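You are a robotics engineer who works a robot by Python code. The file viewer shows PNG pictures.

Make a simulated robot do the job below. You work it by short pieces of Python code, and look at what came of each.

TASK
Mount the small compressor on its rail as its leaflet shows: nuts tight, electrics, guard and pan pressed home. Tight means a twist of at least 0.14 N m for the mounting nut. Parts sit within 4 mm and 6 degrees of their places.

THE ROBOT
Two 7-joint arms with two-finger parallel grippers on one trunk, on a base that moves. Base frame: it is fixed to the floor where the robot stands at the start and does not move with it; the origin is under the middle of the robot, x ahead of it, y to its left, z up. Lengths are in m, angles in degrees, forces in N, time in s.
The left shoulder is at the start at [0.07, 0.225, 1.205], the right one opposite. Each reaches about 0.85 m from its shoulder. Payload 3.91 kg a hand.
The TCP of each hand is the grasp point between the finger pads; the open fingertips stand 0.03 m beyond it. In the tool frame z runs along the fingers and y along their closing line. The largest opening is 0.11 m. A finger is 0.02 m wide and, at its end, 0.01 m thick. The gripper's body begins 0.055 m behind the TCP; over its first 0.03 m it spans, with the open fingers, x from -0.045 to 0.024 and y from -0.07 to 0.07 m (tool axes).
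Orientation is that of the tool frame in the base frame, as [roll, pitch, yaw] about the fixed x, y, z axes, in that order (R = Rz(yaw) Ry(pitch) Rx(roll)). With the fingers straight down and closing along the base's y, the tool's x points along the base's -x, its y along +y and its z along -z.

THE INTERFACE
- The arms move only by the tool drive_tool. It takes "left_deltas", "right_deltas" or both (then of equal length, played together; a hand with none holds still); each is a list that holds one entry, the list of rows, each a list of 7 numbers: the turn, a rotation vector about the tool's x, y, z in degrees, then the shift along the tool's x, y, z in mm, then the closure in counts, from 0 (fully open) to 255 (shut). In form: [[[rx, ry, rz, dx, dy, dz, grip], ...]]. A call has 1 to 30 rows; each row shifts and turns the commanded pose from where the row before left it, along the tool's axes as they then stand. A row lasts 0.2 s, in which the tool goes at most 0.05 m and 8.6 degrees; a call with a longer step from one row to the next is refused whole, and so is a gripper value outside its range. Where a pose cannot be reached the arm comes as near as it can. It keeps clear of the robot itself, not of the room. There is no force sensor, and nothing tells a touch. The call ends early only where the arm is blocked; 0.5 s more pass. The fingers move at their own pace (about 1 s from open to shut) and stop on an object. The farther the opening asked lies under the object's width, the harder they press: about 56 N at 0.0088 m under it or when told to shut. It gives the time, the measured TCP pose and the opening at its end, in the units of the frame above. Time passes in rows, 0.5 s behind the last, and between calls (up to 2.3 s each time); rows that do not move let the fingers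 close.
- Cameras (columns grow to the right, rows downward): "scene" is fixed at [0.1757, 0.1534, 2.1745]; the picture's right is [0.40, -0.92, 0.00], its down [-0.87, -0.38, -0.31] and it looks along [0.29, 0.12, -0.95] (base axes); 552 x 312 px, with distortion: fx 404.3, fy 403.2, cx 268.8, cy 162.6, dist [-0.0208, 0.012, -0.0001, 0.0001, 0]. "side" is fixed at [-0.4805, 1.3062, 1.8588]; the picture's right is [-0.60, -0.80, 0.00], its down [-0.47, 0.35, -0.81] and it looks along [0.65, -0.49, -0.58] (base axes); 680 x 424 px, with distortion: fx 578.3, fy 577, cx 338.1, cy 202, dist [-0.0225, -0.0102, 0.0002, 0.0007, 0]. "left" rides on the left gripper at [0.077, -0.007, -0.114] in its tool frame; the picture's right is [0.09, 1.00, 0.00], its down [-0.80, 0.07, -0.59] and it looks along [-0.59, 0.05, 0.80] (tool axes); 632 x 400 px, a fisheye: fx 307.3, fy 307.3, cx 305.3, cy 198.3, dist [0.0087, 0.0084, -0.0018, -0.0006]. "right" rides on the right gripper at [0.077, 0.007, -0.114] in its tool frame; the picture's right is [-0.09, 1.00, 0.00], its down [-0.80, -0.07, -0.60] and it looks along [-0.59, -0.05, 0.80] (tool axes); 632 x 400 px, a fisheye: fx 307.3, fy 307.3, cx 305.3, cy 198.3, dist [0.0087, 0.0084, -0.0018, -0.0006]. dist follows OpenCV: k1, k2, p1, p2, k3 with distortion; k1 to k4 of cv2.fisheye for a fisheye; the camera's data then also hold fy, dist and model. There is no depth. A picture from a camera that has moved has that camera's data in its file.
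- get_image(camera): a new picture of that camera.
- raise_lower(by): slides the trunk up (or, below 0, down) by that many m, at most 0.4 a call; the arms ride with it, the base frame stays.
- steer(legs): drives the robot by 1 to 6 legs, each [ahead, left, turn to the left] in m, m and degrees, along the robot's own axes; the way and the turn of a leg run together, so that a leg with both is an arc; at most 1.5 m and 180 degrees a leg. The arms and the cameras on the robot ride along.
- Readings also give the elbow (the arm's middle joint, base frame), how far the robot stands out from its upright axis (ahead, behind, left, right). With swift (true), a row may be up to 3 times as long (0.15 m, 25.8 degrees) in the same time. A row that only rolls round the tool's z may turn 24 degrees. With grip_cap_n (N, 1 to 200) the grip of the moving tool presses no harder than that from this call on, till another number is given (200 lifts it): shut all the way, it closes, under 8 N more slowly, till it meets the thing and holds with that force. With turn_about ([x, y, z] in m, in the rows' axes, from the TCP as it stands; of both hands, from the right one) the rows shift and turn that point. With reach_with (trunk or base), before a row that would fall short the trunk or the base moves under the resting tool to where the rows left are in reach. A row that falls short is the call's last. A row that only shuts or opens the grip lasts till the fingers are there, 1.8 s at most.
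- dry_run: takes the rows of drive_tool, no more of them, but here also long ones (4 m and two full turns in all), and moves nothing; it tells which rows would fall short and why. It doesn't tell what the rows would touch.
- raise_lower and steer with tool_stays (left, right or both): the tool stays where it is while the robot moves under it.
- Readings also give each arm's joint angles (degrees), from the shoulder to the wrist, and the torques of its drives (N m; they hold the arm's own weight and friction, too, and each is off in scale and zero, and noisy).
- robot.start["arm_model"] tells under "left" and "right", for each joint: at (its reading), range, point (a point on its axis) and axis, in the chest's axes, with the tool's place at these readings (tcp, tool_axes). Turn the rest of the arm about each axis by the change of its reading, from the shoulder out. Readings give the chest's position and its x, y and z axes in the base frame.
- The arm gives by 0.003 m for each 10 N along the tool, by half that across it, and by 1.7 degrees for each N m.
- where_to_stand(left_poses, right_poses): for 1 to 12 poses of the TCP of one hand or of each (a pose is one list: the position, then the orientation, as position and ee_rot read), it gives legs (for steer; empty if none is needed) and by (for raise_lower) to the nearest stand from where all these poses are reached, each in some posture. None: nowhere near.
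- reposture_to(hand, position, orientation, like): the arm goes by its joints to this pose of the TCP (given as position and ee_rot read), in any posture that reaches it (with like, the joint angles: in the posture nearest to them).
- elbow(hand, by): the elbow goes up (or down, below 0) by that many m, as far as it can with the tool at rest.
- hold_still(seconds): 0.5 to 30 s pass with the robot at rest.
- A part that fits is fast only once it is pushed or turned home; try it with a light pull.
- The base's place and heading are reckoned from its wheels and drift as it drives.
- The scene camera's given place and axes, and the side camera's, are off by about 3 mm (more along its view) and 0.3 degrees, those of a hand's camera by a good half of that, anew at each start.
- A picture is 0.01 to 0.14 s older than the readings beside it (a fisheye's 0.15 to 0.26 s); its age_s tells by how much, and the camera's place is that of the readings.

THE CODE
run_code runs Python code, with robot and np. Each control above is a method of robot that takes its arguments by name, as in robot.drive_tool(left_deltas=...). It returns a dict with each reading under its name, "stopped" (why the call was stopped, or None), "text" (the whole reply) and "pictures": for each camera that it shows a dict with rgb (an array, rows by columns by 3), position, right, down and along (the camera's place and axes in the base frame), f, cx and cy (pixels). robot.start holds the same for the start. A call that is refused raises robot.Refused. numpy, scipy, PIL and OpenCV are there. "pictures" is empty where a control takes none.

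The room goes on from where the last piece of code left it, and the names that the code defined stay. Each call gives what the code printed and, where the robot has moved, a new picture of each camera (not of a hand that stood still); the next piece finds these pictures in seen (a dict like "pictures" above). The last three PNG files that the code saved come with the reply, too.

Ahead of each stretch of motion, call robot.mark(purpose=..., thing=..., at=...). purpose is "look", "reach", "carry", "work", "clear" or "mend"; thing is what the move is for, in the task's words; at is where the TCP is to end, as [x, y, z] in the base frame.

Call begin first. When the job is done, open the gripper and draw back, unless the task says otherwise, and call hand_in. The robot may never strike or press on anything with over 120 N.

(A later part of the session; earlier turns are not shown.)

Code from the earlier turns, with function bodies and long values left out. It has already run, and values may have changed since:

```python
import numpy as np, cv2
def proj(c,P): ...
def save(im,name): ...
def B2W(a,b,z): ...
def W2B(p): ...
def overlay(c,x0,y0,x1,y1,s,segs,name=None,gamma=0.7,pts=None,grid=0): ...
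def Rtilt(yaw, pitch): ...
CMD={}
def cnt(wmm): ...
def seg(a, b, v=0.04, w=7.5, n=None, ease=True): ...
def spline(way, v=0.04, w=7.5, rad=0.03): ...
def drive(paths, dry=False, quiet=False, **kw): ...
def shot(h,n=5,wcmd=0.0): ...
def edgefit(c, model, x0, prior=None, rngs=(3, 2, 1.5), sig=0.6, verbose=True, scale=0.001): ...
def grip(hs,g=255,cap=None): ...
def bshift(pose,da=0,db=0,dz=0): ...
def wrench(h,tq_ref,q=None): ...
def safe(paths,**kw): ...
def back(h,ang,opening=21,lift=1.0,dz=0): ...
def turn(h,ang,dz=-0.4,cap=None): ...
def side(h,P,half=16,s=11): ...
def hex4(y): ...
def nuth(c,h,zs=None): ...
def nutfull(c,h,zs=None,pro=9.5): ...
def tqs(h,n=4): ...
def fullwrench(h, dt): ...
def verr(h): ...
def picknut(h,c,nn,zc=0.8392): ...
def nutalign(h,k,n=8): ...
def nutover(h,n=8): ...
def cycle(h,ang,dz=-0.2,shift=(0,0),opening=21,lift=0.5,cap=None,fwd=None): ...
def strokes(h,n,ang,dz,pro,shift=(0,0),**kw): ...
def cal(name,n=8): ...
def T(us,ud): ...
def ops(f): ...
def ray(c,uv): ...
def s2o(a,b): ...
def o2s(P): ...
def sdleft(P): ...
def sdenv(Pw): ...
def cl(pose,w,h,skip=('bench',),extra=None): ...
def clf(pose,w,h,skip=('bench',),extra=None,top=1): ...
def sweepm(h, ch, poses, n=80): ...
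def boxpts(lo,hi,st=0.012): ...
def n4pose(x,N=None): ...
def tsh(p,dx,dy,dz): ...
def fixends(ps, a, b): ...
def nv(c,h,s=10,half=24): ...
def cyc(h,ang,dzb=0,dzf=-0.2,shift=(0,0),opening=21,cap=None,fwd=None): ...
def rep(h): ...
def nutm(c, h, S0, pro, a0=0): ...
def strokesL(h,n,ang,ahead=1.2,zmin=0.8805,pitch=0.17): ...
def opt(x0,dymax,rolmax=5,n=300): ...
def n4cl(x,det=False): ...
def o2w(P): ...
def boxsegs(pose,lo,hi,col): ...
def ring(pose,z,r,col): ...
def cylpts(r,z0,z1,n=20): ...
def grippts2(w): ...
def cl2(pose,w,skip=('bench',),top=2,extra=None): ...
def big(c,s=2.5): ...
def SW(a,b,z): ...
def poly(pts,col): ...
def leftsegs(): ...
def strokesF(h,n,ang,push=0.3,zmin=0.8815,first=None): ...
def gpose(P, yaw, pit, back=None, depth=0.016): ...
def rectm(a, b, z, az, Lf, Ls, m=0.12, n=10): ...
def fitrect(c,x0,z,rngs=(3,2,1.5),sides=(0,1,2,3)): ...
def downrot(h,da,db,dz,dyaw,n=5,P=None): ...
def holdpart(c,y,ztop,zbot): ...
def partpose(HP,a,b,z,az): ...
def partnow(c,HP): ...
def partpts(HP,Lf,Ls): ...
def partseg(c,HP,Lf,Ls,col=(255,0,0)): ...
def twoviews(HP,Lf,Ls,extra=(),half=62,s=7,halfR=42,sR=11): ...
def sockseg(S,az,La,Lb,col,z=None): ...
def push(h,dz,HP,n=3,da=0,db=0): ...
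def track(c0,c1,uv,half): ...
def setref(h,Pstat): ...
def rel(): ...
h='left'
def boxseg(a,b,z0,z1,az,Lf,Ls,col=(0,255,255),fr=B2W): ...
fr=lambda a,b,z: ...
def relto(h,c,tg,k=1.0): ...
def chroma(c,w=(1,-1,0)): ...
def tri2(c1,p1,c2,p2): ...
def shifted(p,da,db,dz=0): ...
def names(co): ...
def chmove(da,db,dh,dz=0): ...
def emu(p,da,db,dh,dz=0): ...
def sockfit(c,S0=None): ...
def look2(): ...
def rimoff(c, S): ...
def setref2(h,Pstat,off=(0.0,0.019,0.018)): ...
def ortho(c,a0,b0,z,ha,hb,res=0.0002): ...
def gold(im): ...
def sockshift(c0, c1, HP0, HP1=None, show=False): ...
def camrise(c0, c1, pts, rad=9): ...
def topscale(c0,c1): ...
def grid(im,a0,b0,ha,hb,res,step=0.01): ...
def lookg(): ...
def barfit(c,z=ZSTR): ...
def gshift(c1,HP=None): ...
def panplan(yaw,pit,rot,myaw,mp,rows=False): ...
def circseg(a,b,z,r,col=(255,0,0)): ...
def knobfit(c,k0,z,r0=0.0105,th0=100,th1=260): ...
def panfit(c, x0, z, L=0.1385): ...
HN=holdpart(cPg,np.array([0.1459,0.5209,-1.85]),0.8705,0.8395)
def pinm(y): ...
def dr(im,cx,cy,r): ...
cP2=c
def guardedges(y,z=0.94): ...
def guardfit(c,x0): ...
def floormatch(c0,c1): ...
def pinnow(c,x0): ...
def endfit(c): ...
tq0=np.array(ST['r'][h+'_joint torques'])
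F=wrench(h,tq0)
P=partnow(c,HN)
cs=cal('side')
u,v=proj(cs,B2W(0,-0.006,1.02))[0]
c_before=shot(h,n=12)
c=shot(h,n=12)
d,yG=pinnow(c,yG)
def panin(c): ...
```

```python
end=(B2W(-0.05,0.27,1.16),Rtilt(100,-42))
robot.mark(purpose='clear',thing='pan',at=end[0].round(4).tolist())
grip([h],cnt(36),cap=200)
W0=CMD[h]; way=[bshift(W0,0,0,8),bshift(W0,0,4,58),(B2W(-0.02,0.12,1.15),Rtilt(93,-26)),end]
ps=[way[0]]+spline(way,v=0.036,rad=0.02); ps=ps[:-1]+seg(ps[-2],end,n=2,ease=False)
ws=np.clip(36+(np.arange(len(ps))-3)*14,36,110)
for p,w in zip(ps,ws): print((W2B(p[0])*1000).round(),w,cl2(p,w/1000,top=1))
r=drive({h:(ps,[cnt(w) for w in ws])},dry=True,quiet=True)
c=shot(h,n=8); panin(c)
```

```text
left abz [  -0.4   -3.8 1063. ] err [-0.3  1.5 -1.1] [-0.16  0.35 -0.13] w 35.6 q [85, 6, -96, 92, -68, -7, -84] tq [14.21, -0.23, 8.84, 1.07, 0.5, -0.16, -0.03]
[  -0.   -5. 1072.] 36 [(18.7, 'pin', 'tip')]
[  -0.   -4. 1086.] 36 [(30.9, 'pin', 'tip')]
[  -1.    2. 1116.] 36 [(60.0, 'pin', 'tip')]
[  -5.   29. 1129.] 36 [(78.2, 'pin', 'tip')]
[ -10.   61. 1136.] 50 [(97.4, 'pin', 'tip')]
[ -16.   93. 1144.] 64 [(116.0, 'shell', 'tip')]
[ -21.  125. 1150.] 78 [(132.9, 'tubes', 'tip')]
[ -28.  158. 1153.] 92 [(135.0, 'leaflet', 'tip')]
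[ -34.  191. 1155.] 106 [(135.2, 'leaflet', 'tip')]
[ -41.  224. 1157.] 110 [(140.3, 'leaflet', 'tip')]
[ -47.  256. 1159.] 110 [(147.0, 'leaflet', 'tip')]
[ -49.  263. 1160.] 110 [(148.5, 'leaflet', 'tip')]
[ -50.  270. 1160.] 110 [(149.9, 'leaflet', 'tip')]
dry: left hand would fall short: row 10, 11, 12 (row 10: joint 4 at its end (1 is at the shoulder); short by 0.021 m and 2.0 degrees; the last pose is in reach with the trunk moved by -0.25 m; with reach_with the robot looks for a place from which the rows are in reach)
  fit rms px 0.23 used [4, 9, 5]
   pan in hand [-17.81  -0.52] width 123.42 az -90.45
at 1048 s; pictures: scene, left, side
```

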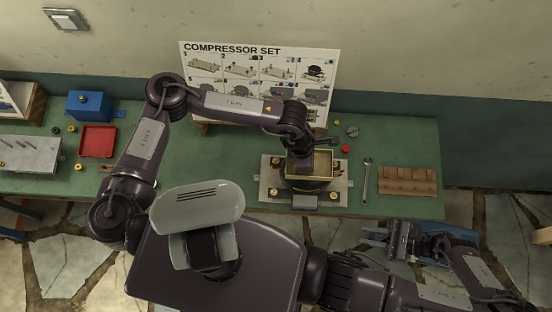

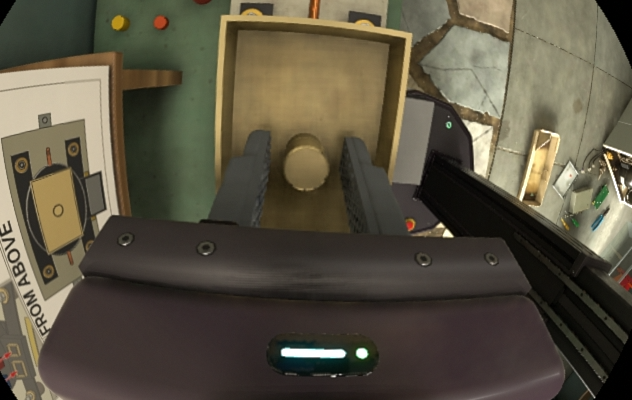

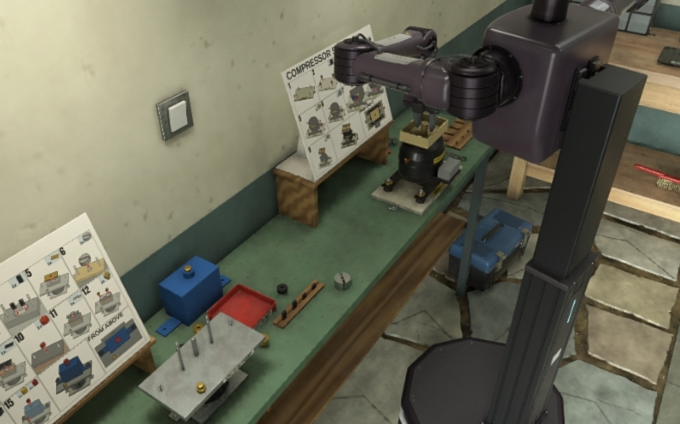

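```python
end=(B2W(-0.03,0.21,1.13),Rtilt(92,-32))
way=[bshift(W0,0,0,8),bshift(W0,0,3,60),(B2W(-0.015,0.11,1.135),Rtilt(91,-23)),end]
ps=[way[0]]+spline(way,v=0.036,rad=0.018); ps=ps[:-1]+seg(ps[-2],end,n=2,ease=False)
ws=np.clip(36+(np.arange(len(ps))-3)*16,36,110)
print([(W2B(p[0])*1000).round().tolist() for p in ps])
robot.mark(purpose='clear',thing='pan',at=end[0].round(4).tolist())
safe({h:(ps,[cnt(w) for w in ws])})
c=shot(h,n=8); cs=cal('scene'); cd_=cal('side'); cr=shot('right',n=10)
u,v=proj(cs,SW(0,0,950))[0]; a_=overlay(cs,int(u)-62,int(v)-45,int(u)+62,int(v)+45,8,[],gamma=0.8)
u,v=proj(cd_,SW(0,0,950))[0]; b_=overlay(cd_,int(u)-55,int(v)-45,int(u)+55,int(v)+45,8,[],gamma=0.8)
save(np.hstack([a_,b_]),'a.png'); save(overlay(cr,200,0,632,260,4,[],gamma=0.8),'b.png'); save(overlay(c,120,0,500,200,5,[],gamma=0.8),'c.png')
```

```text
[[-0.0, -5.0, 1072.0], [-0.0, -4.0, 1088.0], [-1.0, 1.0, 1118.0], [-4.0, 29.0, 1127.0], [-9.0, 62.0, 1130.0], [-13.0, 95.0, 1134.0], [-18.0, 128.0, 1134.0], [-23.0, 162.0, 1132.0], [-28.0, 195.0, 1131.0], [-29.0, 202.0, 1130.0], [-30.0, 210.0, 1130.0]]
dry: every row is in reach
left abz [ -31.8  213.1 1130.3] err [-1.8  3.1  0.3] [-0.18 -0.1   0.14] w 110.1 q [86, 67, -93, 140, -55, -3, -96] tq [9.26, 0.04, 7.1, 0.84, 0.99, -0.01, 0.01]
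at 1051 s; pictures: scene, left, side, a.png, b.png, c.png
```

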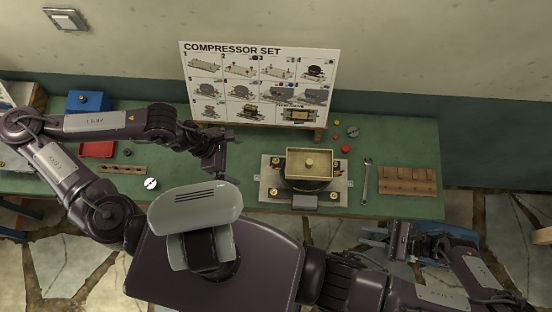

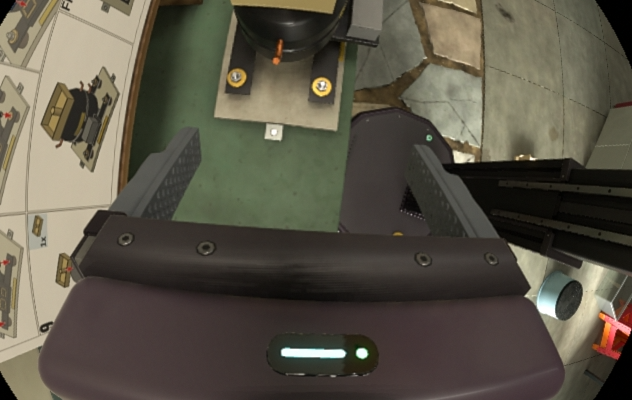

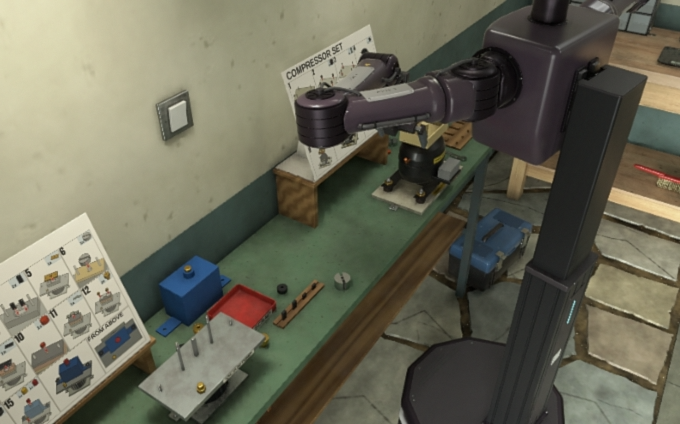

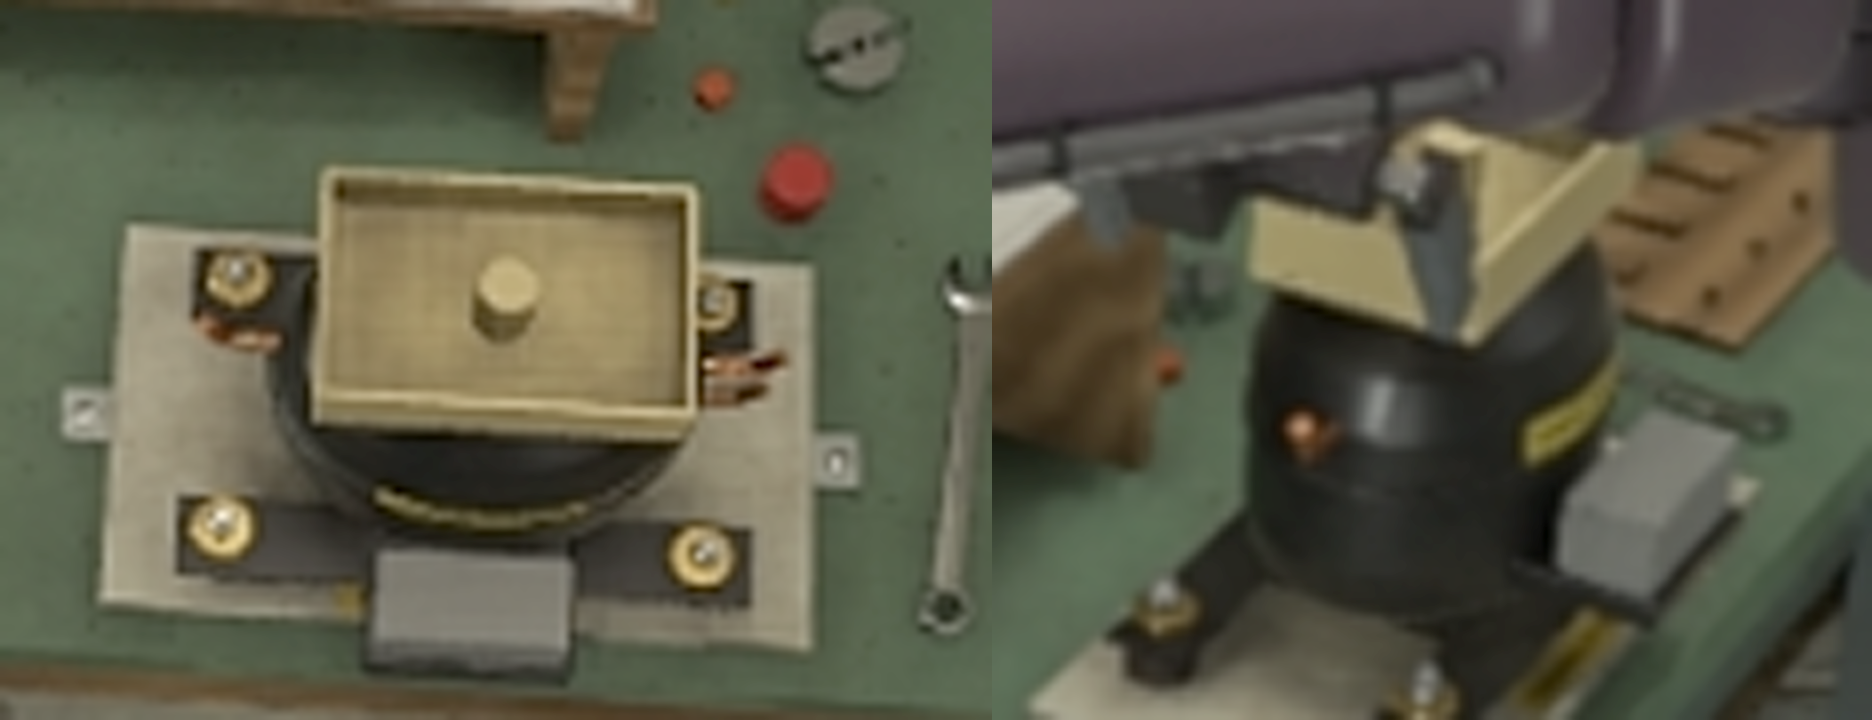

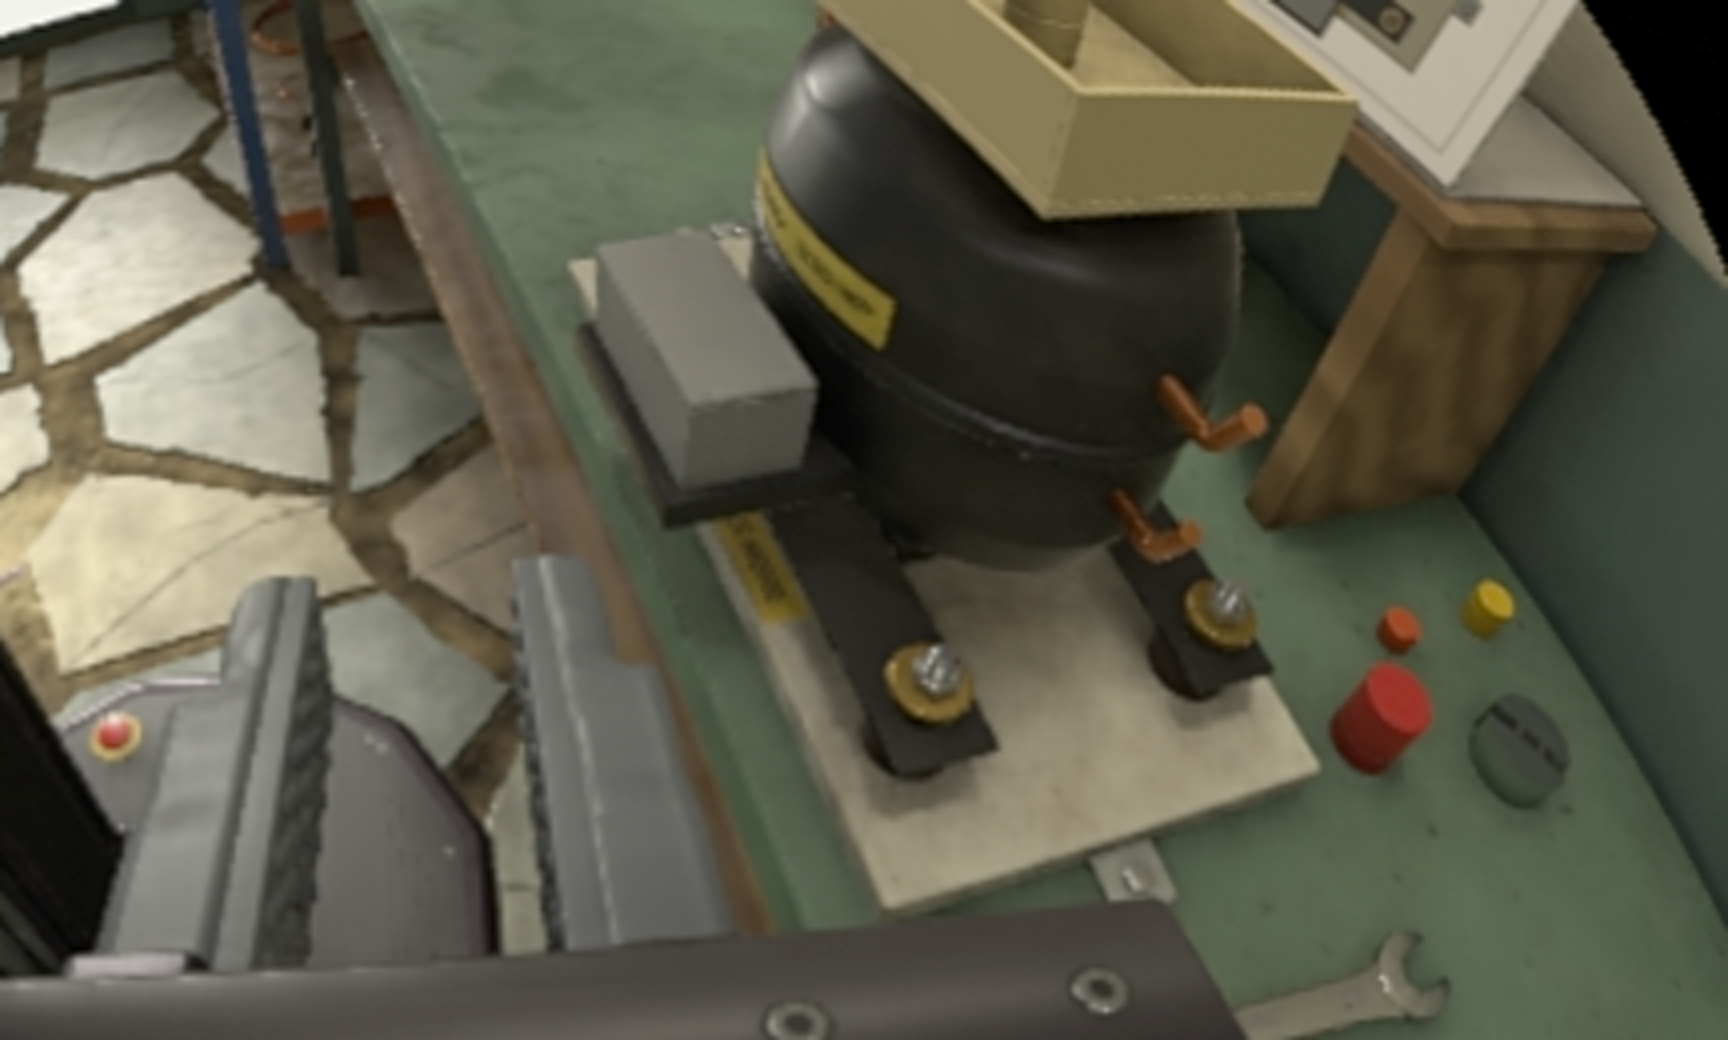

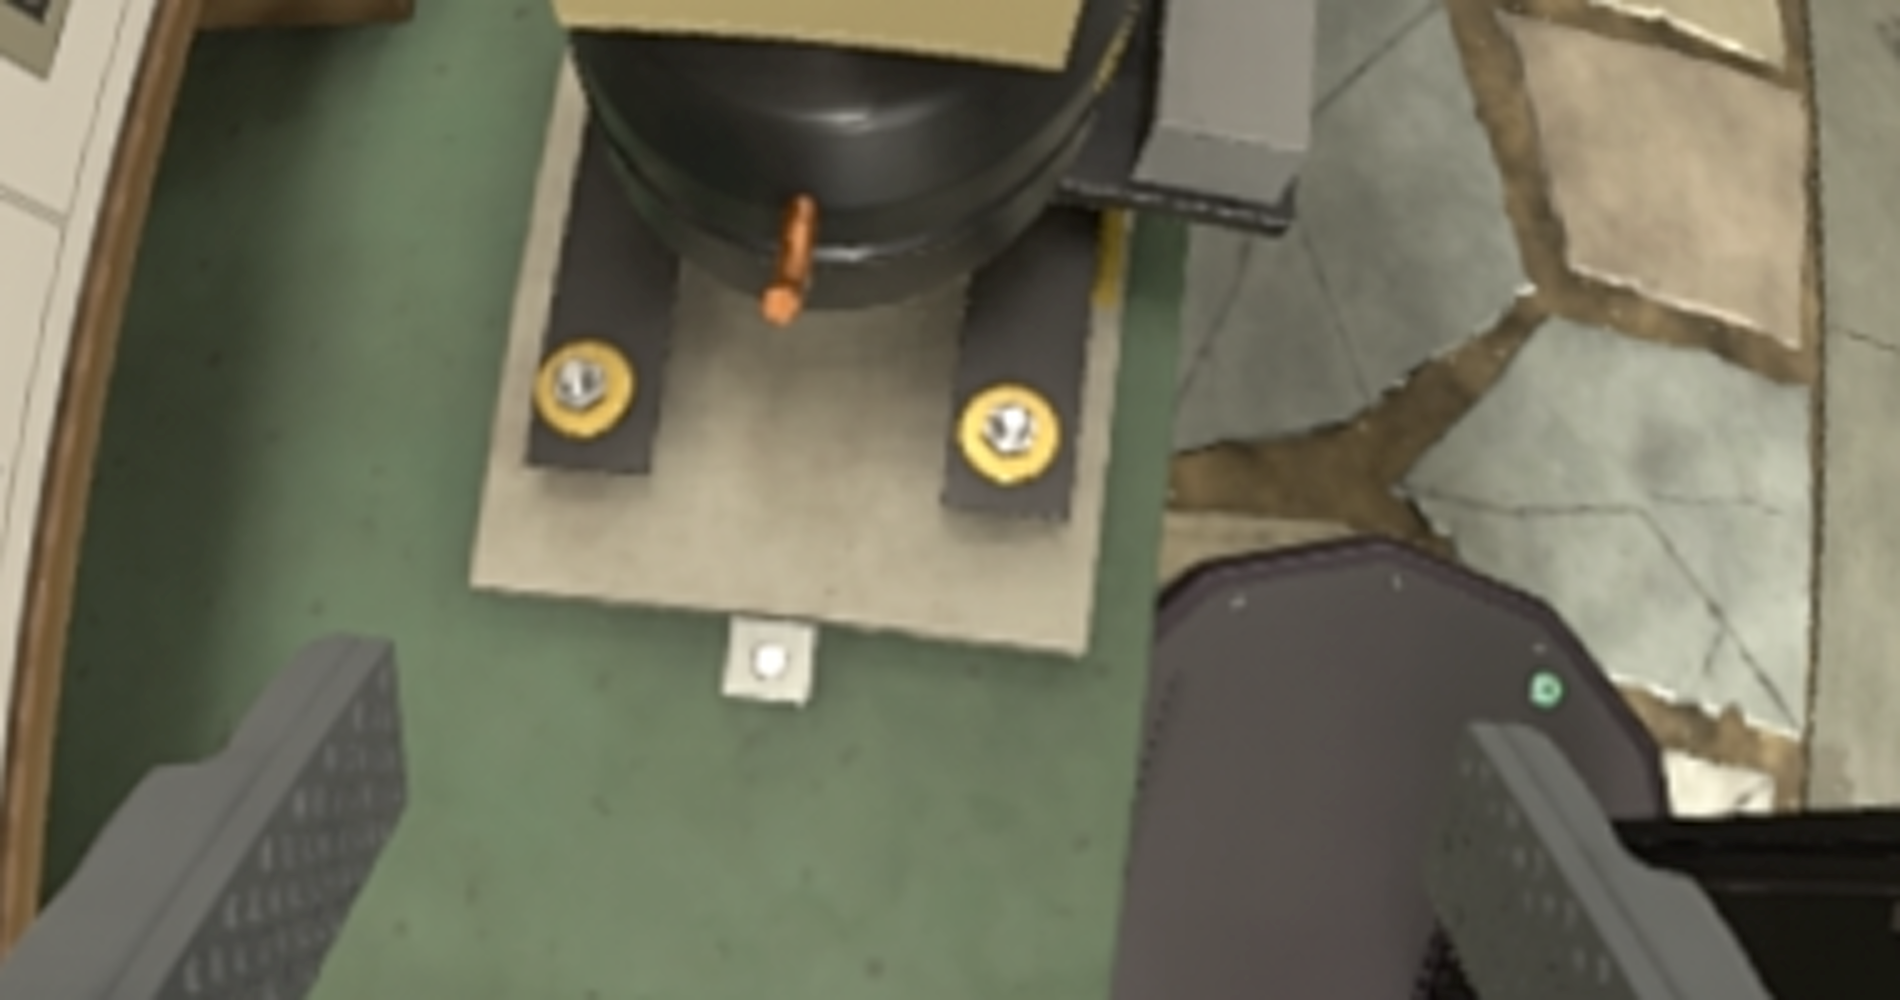

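```python
S0=robot.start['pictures']; from PIL import Image
def up(a,bx,k): return np.array(Image.fromarray(np.clip(a,0,255).astype(np.uint8)).crop(bx).resize(((bx[2]-bx[0])*k,(bx[3]-bx[1])*k),Image.BICUBIC))
save(np.vstack([up(S0['scene']['rgb'],(0,70,470,230),4),up(cs['rgb'],(0,70,470,230),4)]),'a.png')
save(np.hstack([up(S0['side']['rgb'],(0,110,480,424),2),up(cd_['rgb'],(0,110,480,424),2)]),'b.png')
```

```text
at 1051 s; pictures: a.png, b.png
```

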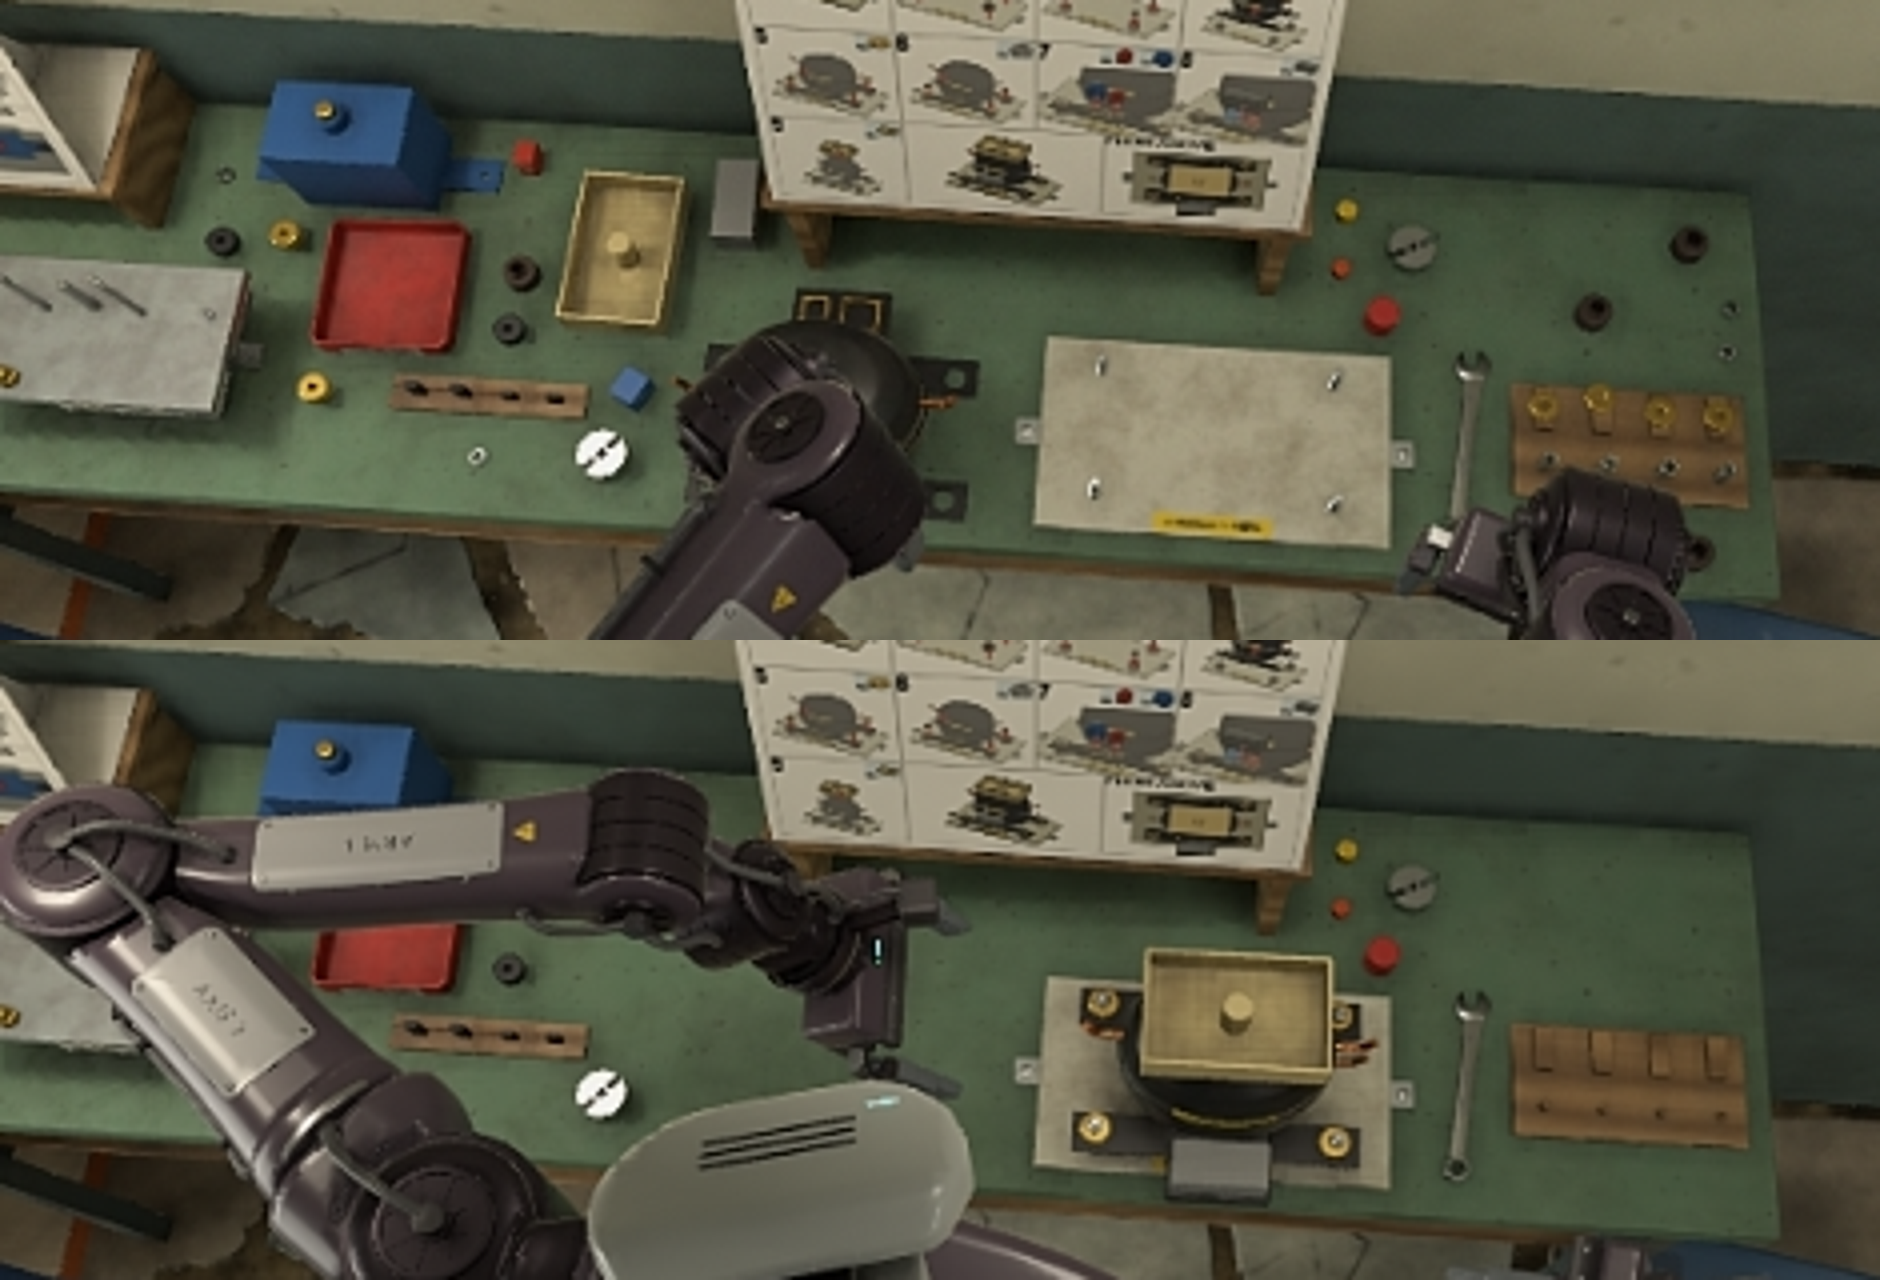

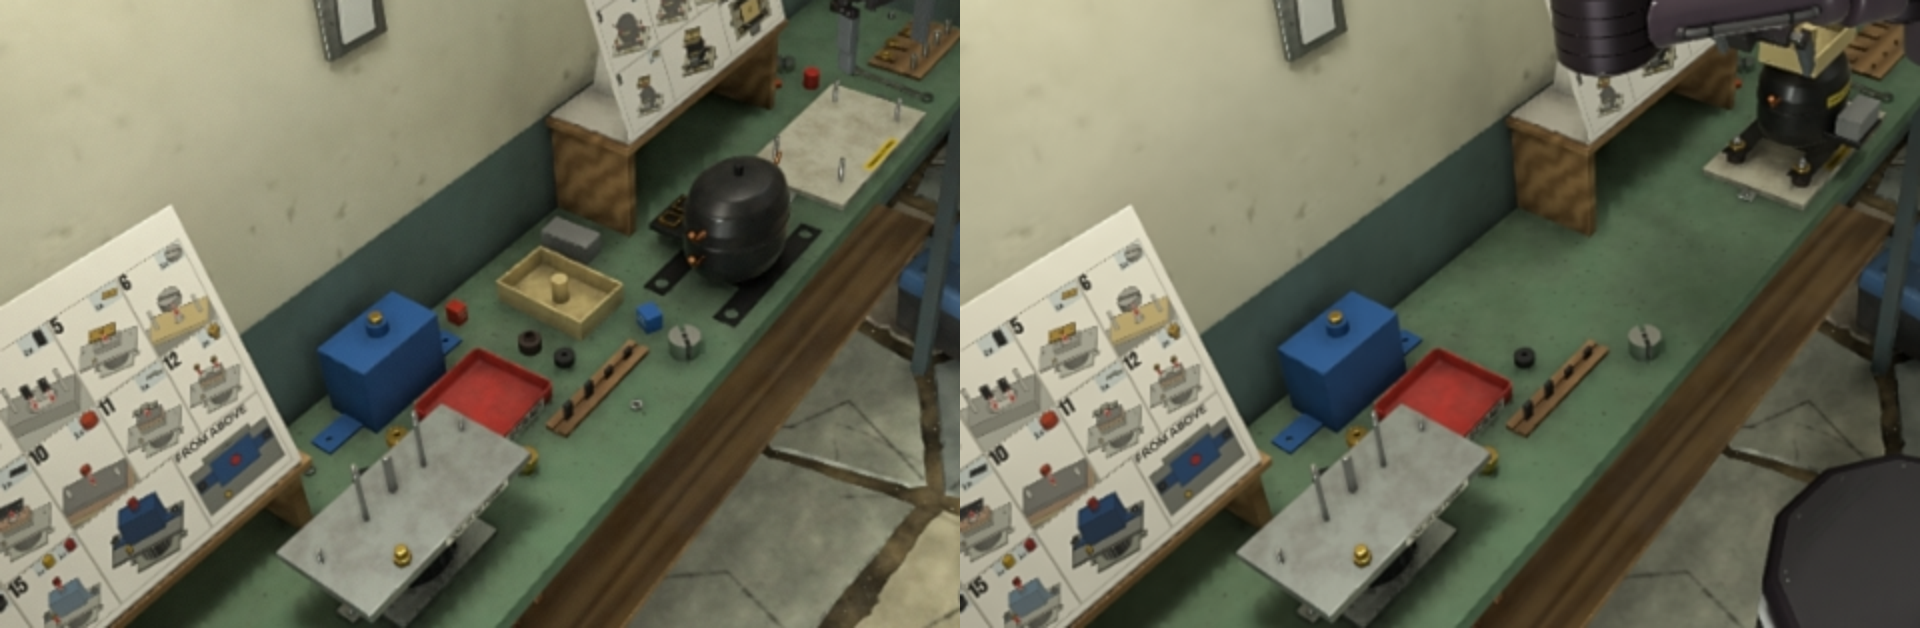

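Request:
hand_in()

```text
Handed in.
```

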